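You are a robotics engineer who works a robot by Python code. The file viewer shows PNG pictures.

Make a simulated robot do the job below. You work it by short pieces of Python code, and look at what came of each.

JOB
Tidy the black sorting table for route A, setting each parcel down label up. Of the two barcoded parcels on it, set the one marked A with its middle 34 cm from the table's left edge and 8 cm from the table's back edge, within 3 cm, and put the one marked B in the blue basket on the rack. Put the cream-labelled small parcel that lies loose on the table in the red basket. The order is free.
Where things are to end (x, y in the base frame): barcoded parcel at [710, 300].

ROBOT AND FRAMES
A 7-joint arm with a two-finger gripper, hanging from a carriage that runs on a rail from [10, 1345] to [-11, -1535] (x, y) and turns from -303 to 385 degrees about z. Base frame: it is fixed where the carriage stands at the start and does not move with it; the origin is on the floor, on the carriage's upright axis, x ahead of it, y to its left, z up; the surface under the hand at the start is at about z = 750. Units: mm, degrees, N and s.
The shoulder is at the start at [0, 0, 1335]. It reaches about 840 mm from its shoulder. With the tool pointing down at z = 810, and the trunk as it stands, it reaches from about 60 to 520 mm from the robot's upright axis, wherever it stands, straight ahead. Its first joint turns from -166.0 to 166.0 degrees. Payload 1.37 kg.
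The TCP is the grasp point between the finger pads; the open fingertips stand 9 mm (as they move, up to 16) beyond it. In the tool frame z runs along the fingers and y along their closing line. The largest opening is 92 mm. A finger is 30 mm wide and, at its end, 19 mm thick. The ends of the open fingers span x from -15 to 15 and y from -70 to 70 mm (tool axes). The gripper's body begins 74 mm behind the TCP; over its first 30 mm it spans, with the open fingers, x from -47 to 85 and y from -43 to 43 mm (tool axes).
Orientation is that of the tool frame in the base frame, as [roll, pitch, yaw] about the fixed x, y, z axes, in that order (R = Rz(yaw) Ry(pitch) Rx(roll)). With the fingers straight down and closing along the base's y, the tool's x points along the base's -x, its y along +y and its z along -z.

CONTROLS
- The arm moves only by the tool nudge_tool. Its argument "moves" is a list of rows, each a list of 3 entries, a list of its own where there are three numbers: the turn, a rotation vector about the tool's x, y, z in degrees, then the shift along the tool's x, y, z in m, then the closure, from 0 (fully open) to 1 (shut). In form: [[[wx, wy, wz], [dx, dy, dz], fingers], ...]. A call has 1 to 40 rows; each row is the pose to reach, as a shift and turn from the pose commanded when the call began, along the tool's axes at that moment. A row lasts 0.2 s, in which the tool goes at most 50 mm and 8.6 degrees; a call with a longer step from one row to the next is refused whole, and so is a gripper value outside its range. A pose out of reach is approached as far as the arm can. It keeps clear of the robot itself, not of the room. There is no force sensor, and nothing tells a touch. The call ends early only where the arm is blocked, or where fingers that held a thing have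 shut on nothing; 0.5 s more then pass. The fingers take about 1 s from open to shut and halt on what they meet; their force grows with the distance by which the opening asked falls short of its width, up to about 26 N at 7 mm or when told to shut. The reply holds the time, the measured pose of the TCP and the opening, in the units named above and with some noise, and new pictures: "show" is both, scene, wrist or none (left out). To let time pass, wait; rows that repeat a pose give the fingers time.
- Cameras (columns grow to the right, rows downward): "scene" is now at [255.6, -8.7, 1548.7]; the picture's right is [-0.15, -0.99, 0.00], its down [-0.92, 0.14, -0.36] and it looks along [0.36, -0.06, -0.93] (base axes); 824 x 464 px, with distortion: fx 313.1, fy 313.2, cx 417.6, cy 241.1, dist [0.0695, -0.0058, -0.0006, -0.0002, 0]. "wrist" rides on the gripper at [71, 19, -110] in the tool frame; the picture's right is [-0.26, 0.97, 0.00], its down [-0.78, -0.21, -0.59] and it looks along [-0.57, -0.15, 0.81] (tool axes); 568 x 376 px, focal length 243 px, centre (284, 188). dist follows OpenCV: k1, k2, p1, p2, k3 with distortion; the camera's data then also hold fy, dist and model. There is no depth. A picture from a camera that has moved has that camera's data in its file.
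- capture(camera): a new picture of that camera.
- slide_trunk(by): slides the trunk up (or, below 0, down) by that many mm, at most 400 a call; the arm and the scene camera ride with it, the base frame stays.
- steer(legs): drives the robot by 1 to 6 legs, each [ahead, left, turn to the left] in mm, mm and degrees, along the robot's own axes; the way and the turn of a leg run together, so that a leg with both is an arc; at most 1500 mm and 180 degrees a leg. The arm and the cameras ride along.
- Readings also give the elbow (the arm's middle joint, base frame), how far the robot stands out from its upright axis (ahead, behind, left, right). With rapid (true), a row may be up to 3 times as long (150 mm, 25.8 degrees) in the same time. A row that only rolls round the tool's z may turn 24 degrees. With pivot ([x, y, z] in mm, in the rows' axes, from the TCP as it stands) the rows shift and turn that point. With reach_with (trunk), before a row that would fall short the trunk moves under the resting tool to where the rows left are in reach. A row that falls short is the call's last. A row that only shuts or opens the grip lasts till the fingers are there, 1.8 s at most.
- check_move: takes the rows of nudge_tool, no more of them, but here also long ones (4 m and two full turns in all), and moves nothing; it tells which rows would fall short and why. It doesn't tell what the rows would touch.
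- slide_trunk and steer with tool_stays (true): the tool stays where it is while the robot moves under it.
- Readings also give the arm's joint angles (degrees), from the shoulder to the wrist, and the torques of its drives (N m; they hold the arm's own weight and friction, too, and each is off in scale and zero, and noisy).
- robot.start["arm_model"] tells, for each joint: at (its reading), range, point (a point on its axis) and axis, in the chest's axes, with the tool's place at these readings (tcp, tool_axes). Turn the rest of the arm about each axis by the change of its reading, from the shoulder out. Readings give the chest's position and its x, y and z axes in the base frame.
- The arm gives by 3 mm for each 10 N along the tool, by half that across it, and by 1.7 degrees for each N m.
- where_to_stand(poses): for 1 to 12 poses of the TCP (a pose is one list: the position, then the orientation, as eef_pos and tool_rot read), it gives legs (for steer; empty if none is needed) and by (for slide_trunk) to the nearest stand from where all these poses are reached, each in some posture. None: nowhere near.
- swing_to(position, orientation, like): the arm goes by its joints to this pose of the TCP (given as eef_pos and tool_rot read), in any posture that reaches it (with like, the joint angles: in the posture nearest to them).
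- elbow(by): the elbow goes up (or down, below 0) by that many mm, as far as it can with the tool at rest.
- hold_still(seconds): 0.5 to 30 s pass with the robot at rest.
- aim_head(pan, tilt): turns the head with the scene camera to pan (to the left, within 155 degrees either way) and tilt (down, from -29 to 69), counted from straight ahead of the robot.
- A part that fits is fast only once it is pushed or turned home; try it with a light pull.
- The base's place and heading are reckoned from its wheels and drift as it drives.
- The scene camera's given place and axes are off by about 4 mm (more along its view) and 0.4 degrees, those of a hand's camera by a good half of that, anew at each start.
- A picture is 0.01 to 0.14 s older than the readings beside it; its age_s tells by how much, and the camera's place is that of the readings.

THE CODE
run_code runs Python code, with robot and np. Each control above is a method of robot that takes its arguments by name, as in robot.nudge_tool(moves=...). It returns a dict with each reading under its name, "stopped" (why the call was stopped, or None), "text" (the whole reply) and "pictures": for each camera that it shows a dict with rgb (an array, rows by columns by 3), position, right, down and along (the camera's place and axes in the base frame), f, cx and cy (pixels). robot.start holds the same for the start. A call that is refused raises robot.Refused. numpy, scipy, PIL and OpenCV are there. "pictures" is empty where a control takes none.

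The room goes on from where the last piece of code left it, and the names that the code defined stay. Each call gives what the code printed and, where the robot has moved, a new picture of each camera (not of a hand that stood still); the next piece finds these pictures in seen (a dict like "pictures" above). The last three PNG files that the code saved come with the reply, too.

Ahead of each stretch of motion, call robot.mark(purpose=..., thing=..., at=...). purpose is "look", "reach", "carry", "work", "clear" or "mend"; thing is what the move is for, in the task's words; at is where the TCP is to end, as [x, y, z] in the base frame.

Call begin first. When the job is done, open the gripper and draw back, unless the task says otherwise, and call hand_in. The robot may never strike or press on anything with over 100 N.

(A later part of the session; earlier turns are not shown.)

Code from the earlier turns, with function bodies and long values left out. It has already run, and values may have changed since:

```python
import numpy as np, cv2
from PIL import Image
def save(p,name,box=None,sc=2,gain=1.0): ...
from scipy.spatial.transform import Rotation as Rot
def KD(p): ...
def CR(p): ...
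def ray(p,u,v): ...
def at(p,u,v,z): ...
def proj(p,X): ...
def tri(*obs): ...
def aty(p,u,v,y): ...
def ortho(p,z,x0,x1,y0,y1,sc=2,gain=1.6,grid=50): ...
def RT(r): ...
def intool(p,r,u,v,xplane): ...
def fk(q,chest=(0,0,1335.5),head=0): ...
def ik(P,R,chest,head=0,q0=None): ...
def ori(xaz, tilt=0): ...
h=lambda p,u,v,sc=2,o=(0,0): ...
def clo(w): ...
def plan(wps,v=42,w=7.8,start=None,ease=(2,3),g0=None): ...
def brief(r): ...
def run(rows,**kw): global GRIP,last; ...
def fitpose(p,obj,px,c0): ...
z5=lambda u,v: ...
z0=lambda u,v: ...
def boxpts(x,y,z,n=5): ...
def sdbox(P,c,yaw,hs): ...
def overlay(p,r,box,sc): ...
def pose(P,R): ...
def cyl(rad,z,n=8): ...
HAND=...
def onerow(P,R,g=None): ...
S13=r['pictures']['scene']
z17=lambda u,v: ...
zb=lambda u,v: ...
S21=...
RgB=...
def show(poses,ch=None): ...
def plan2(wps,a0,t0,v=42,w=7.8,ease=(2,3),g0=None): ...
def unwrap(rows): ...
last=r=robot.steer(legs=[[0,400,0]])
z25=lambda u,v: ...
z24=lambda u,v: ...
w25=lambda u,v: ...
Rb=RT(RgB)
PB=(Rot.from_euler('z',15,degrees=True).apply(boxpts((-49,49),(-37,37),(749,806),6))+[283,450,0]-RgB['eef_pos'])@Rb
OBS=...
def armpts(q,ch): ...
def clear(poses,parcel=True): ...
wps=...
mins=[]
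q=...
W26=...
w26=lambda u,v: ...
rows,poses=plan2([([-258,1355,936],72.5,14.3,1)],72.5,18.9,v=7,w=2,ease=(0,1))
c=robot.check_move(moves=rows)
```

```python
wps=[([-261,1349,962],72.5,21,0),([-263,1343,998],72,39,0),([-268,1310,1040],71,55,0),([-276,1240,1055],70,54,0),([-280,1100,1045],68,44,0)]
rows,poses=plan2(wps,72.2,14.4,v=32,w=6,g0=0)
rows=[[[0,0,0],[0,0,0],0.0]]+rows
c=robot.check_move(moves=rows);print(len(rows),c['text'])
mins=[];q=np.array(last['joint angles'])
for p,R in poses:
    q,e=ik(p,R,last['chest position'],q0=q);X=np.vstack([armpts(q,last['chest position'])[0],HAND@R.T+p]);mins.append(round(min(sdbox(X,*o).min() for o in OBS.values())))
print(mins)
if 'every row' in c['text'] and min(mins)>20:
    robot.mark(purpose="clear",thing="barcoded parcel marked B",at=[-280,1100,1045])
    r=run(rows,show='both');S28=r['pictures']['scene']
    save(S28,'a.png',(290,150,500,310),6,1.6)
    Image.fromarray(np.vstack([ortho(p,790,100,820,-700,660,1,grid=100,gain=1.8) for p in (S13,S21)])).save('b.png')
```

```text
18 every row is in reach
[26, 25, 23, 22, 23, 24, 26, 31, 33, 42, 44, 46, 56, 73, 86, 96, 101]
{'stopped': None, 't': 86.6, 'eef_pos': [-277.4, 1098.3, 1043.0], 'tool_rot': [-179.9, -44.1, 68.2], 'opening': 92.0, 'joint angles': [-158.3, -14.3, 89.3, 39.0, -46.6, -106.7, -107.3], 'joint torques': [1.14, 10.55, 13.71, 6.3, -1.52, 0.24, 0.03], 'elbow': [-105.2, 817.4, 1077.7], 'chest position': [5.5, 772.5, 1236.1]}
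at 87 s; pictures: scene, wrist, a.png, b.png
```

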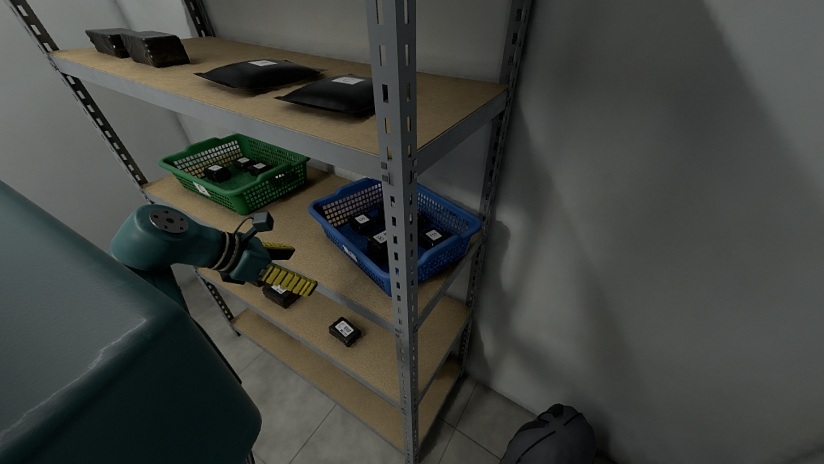

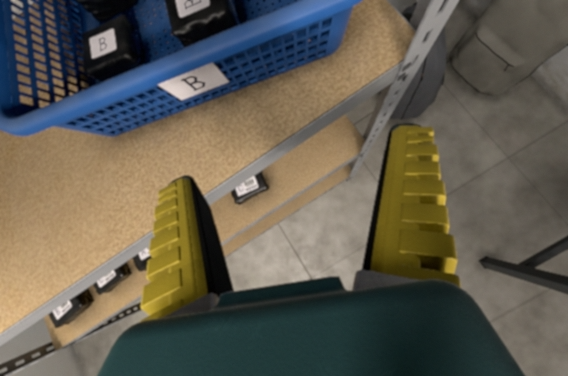

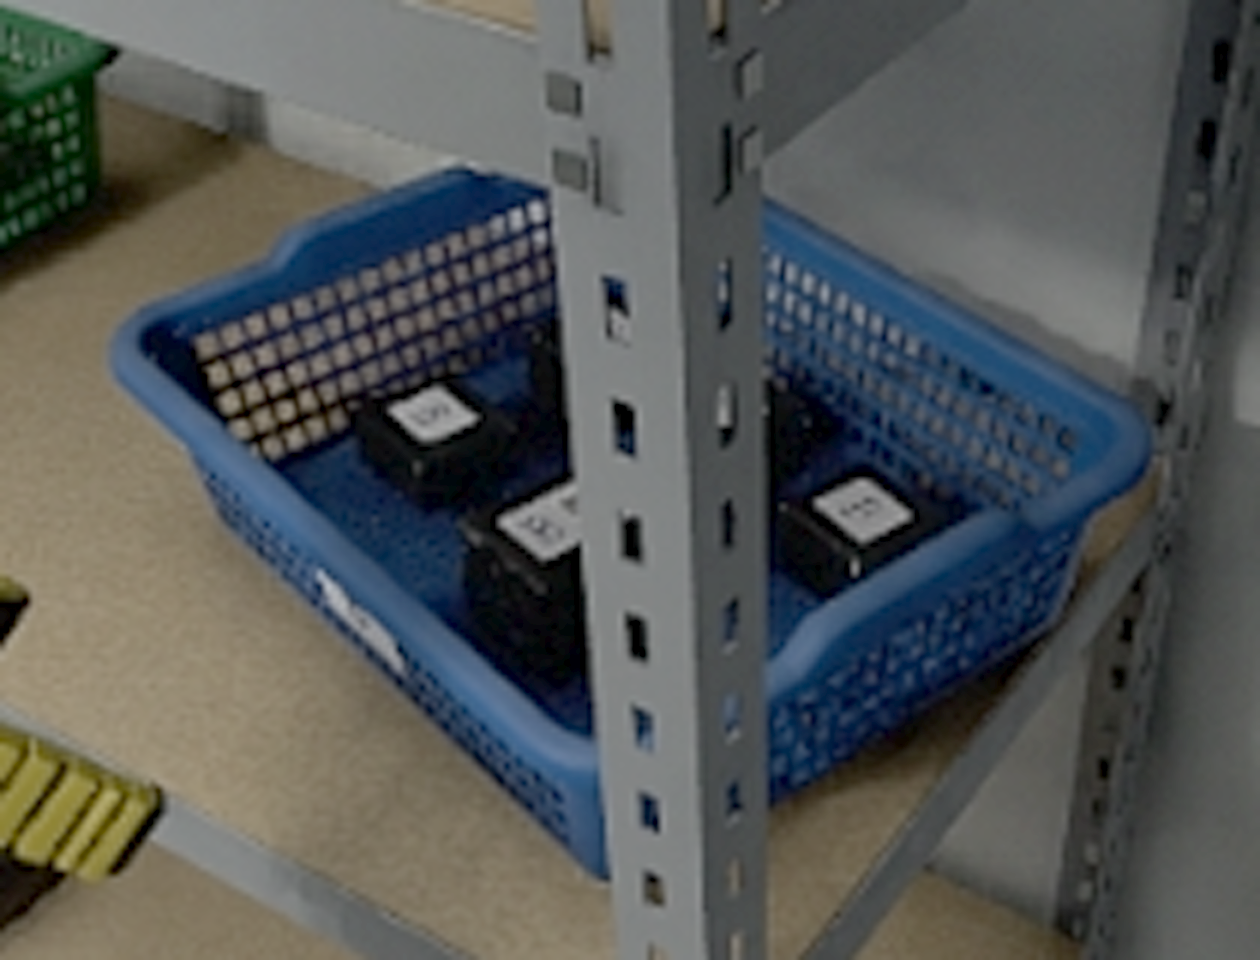

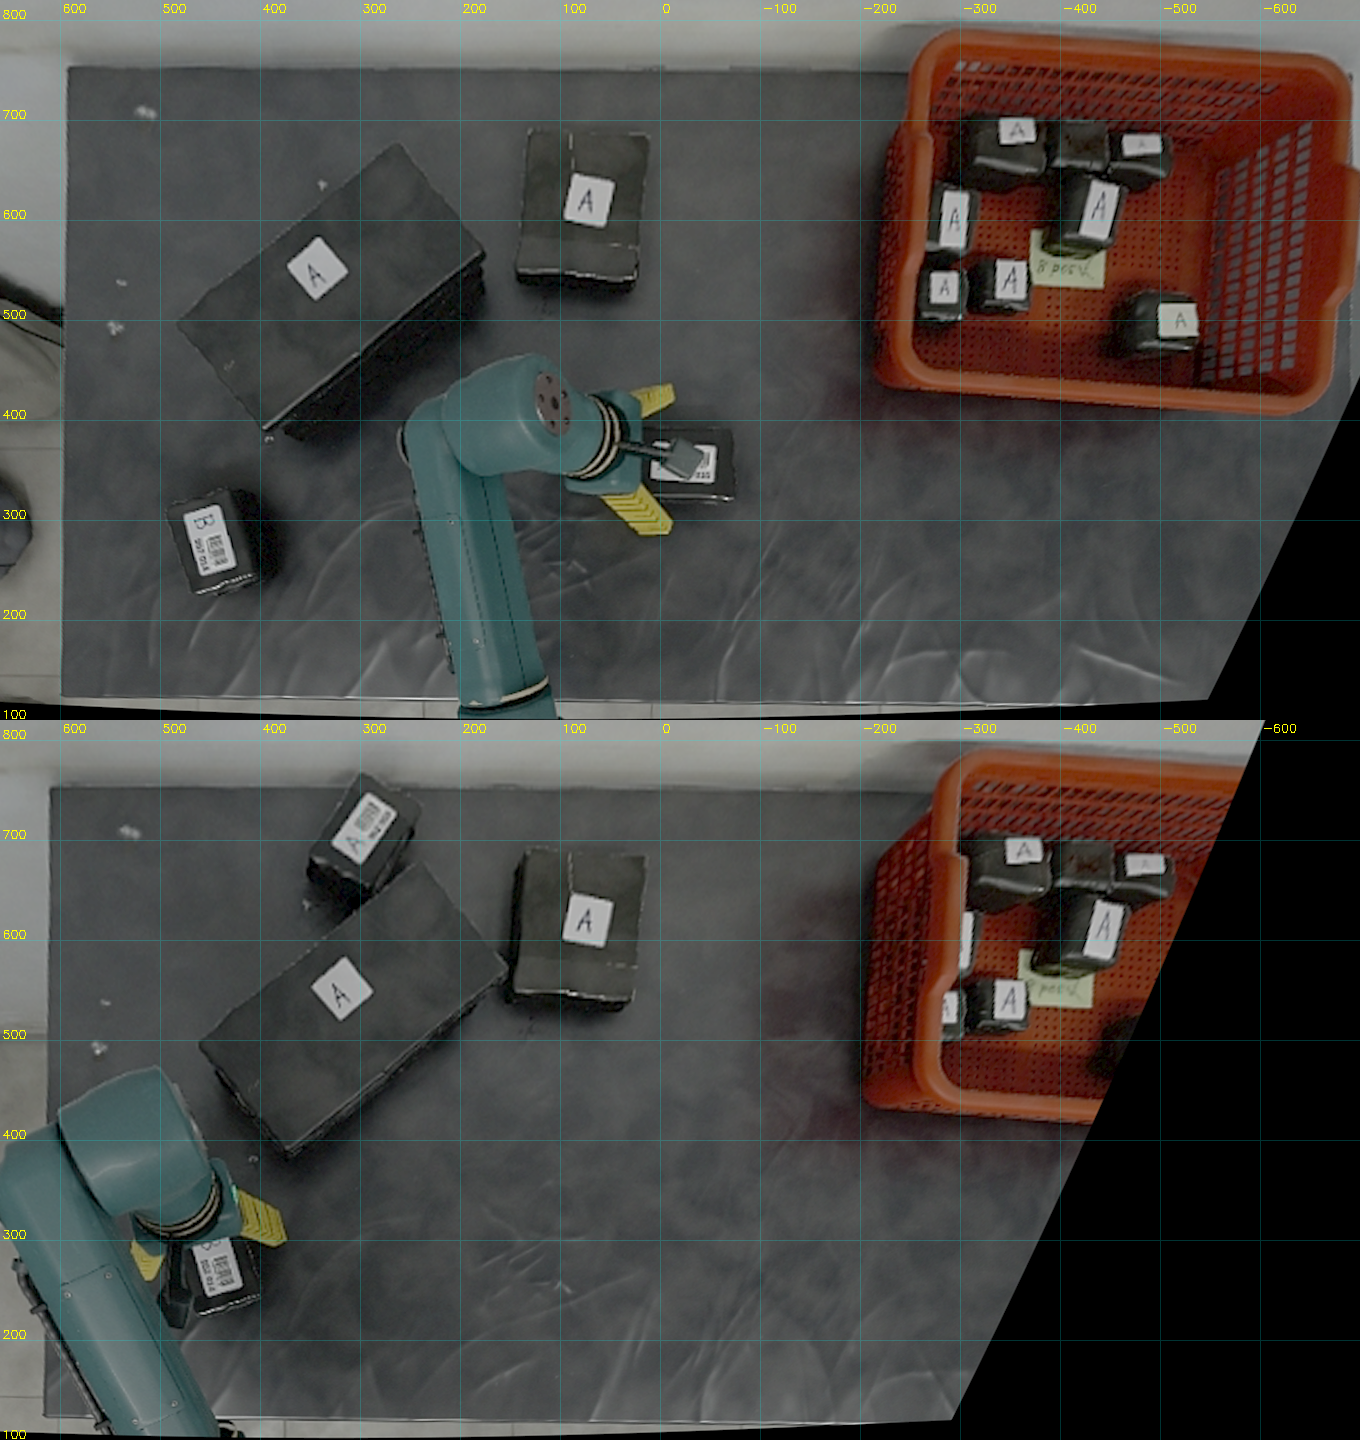

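Request:
hand_in()

```text
Handed in.
```

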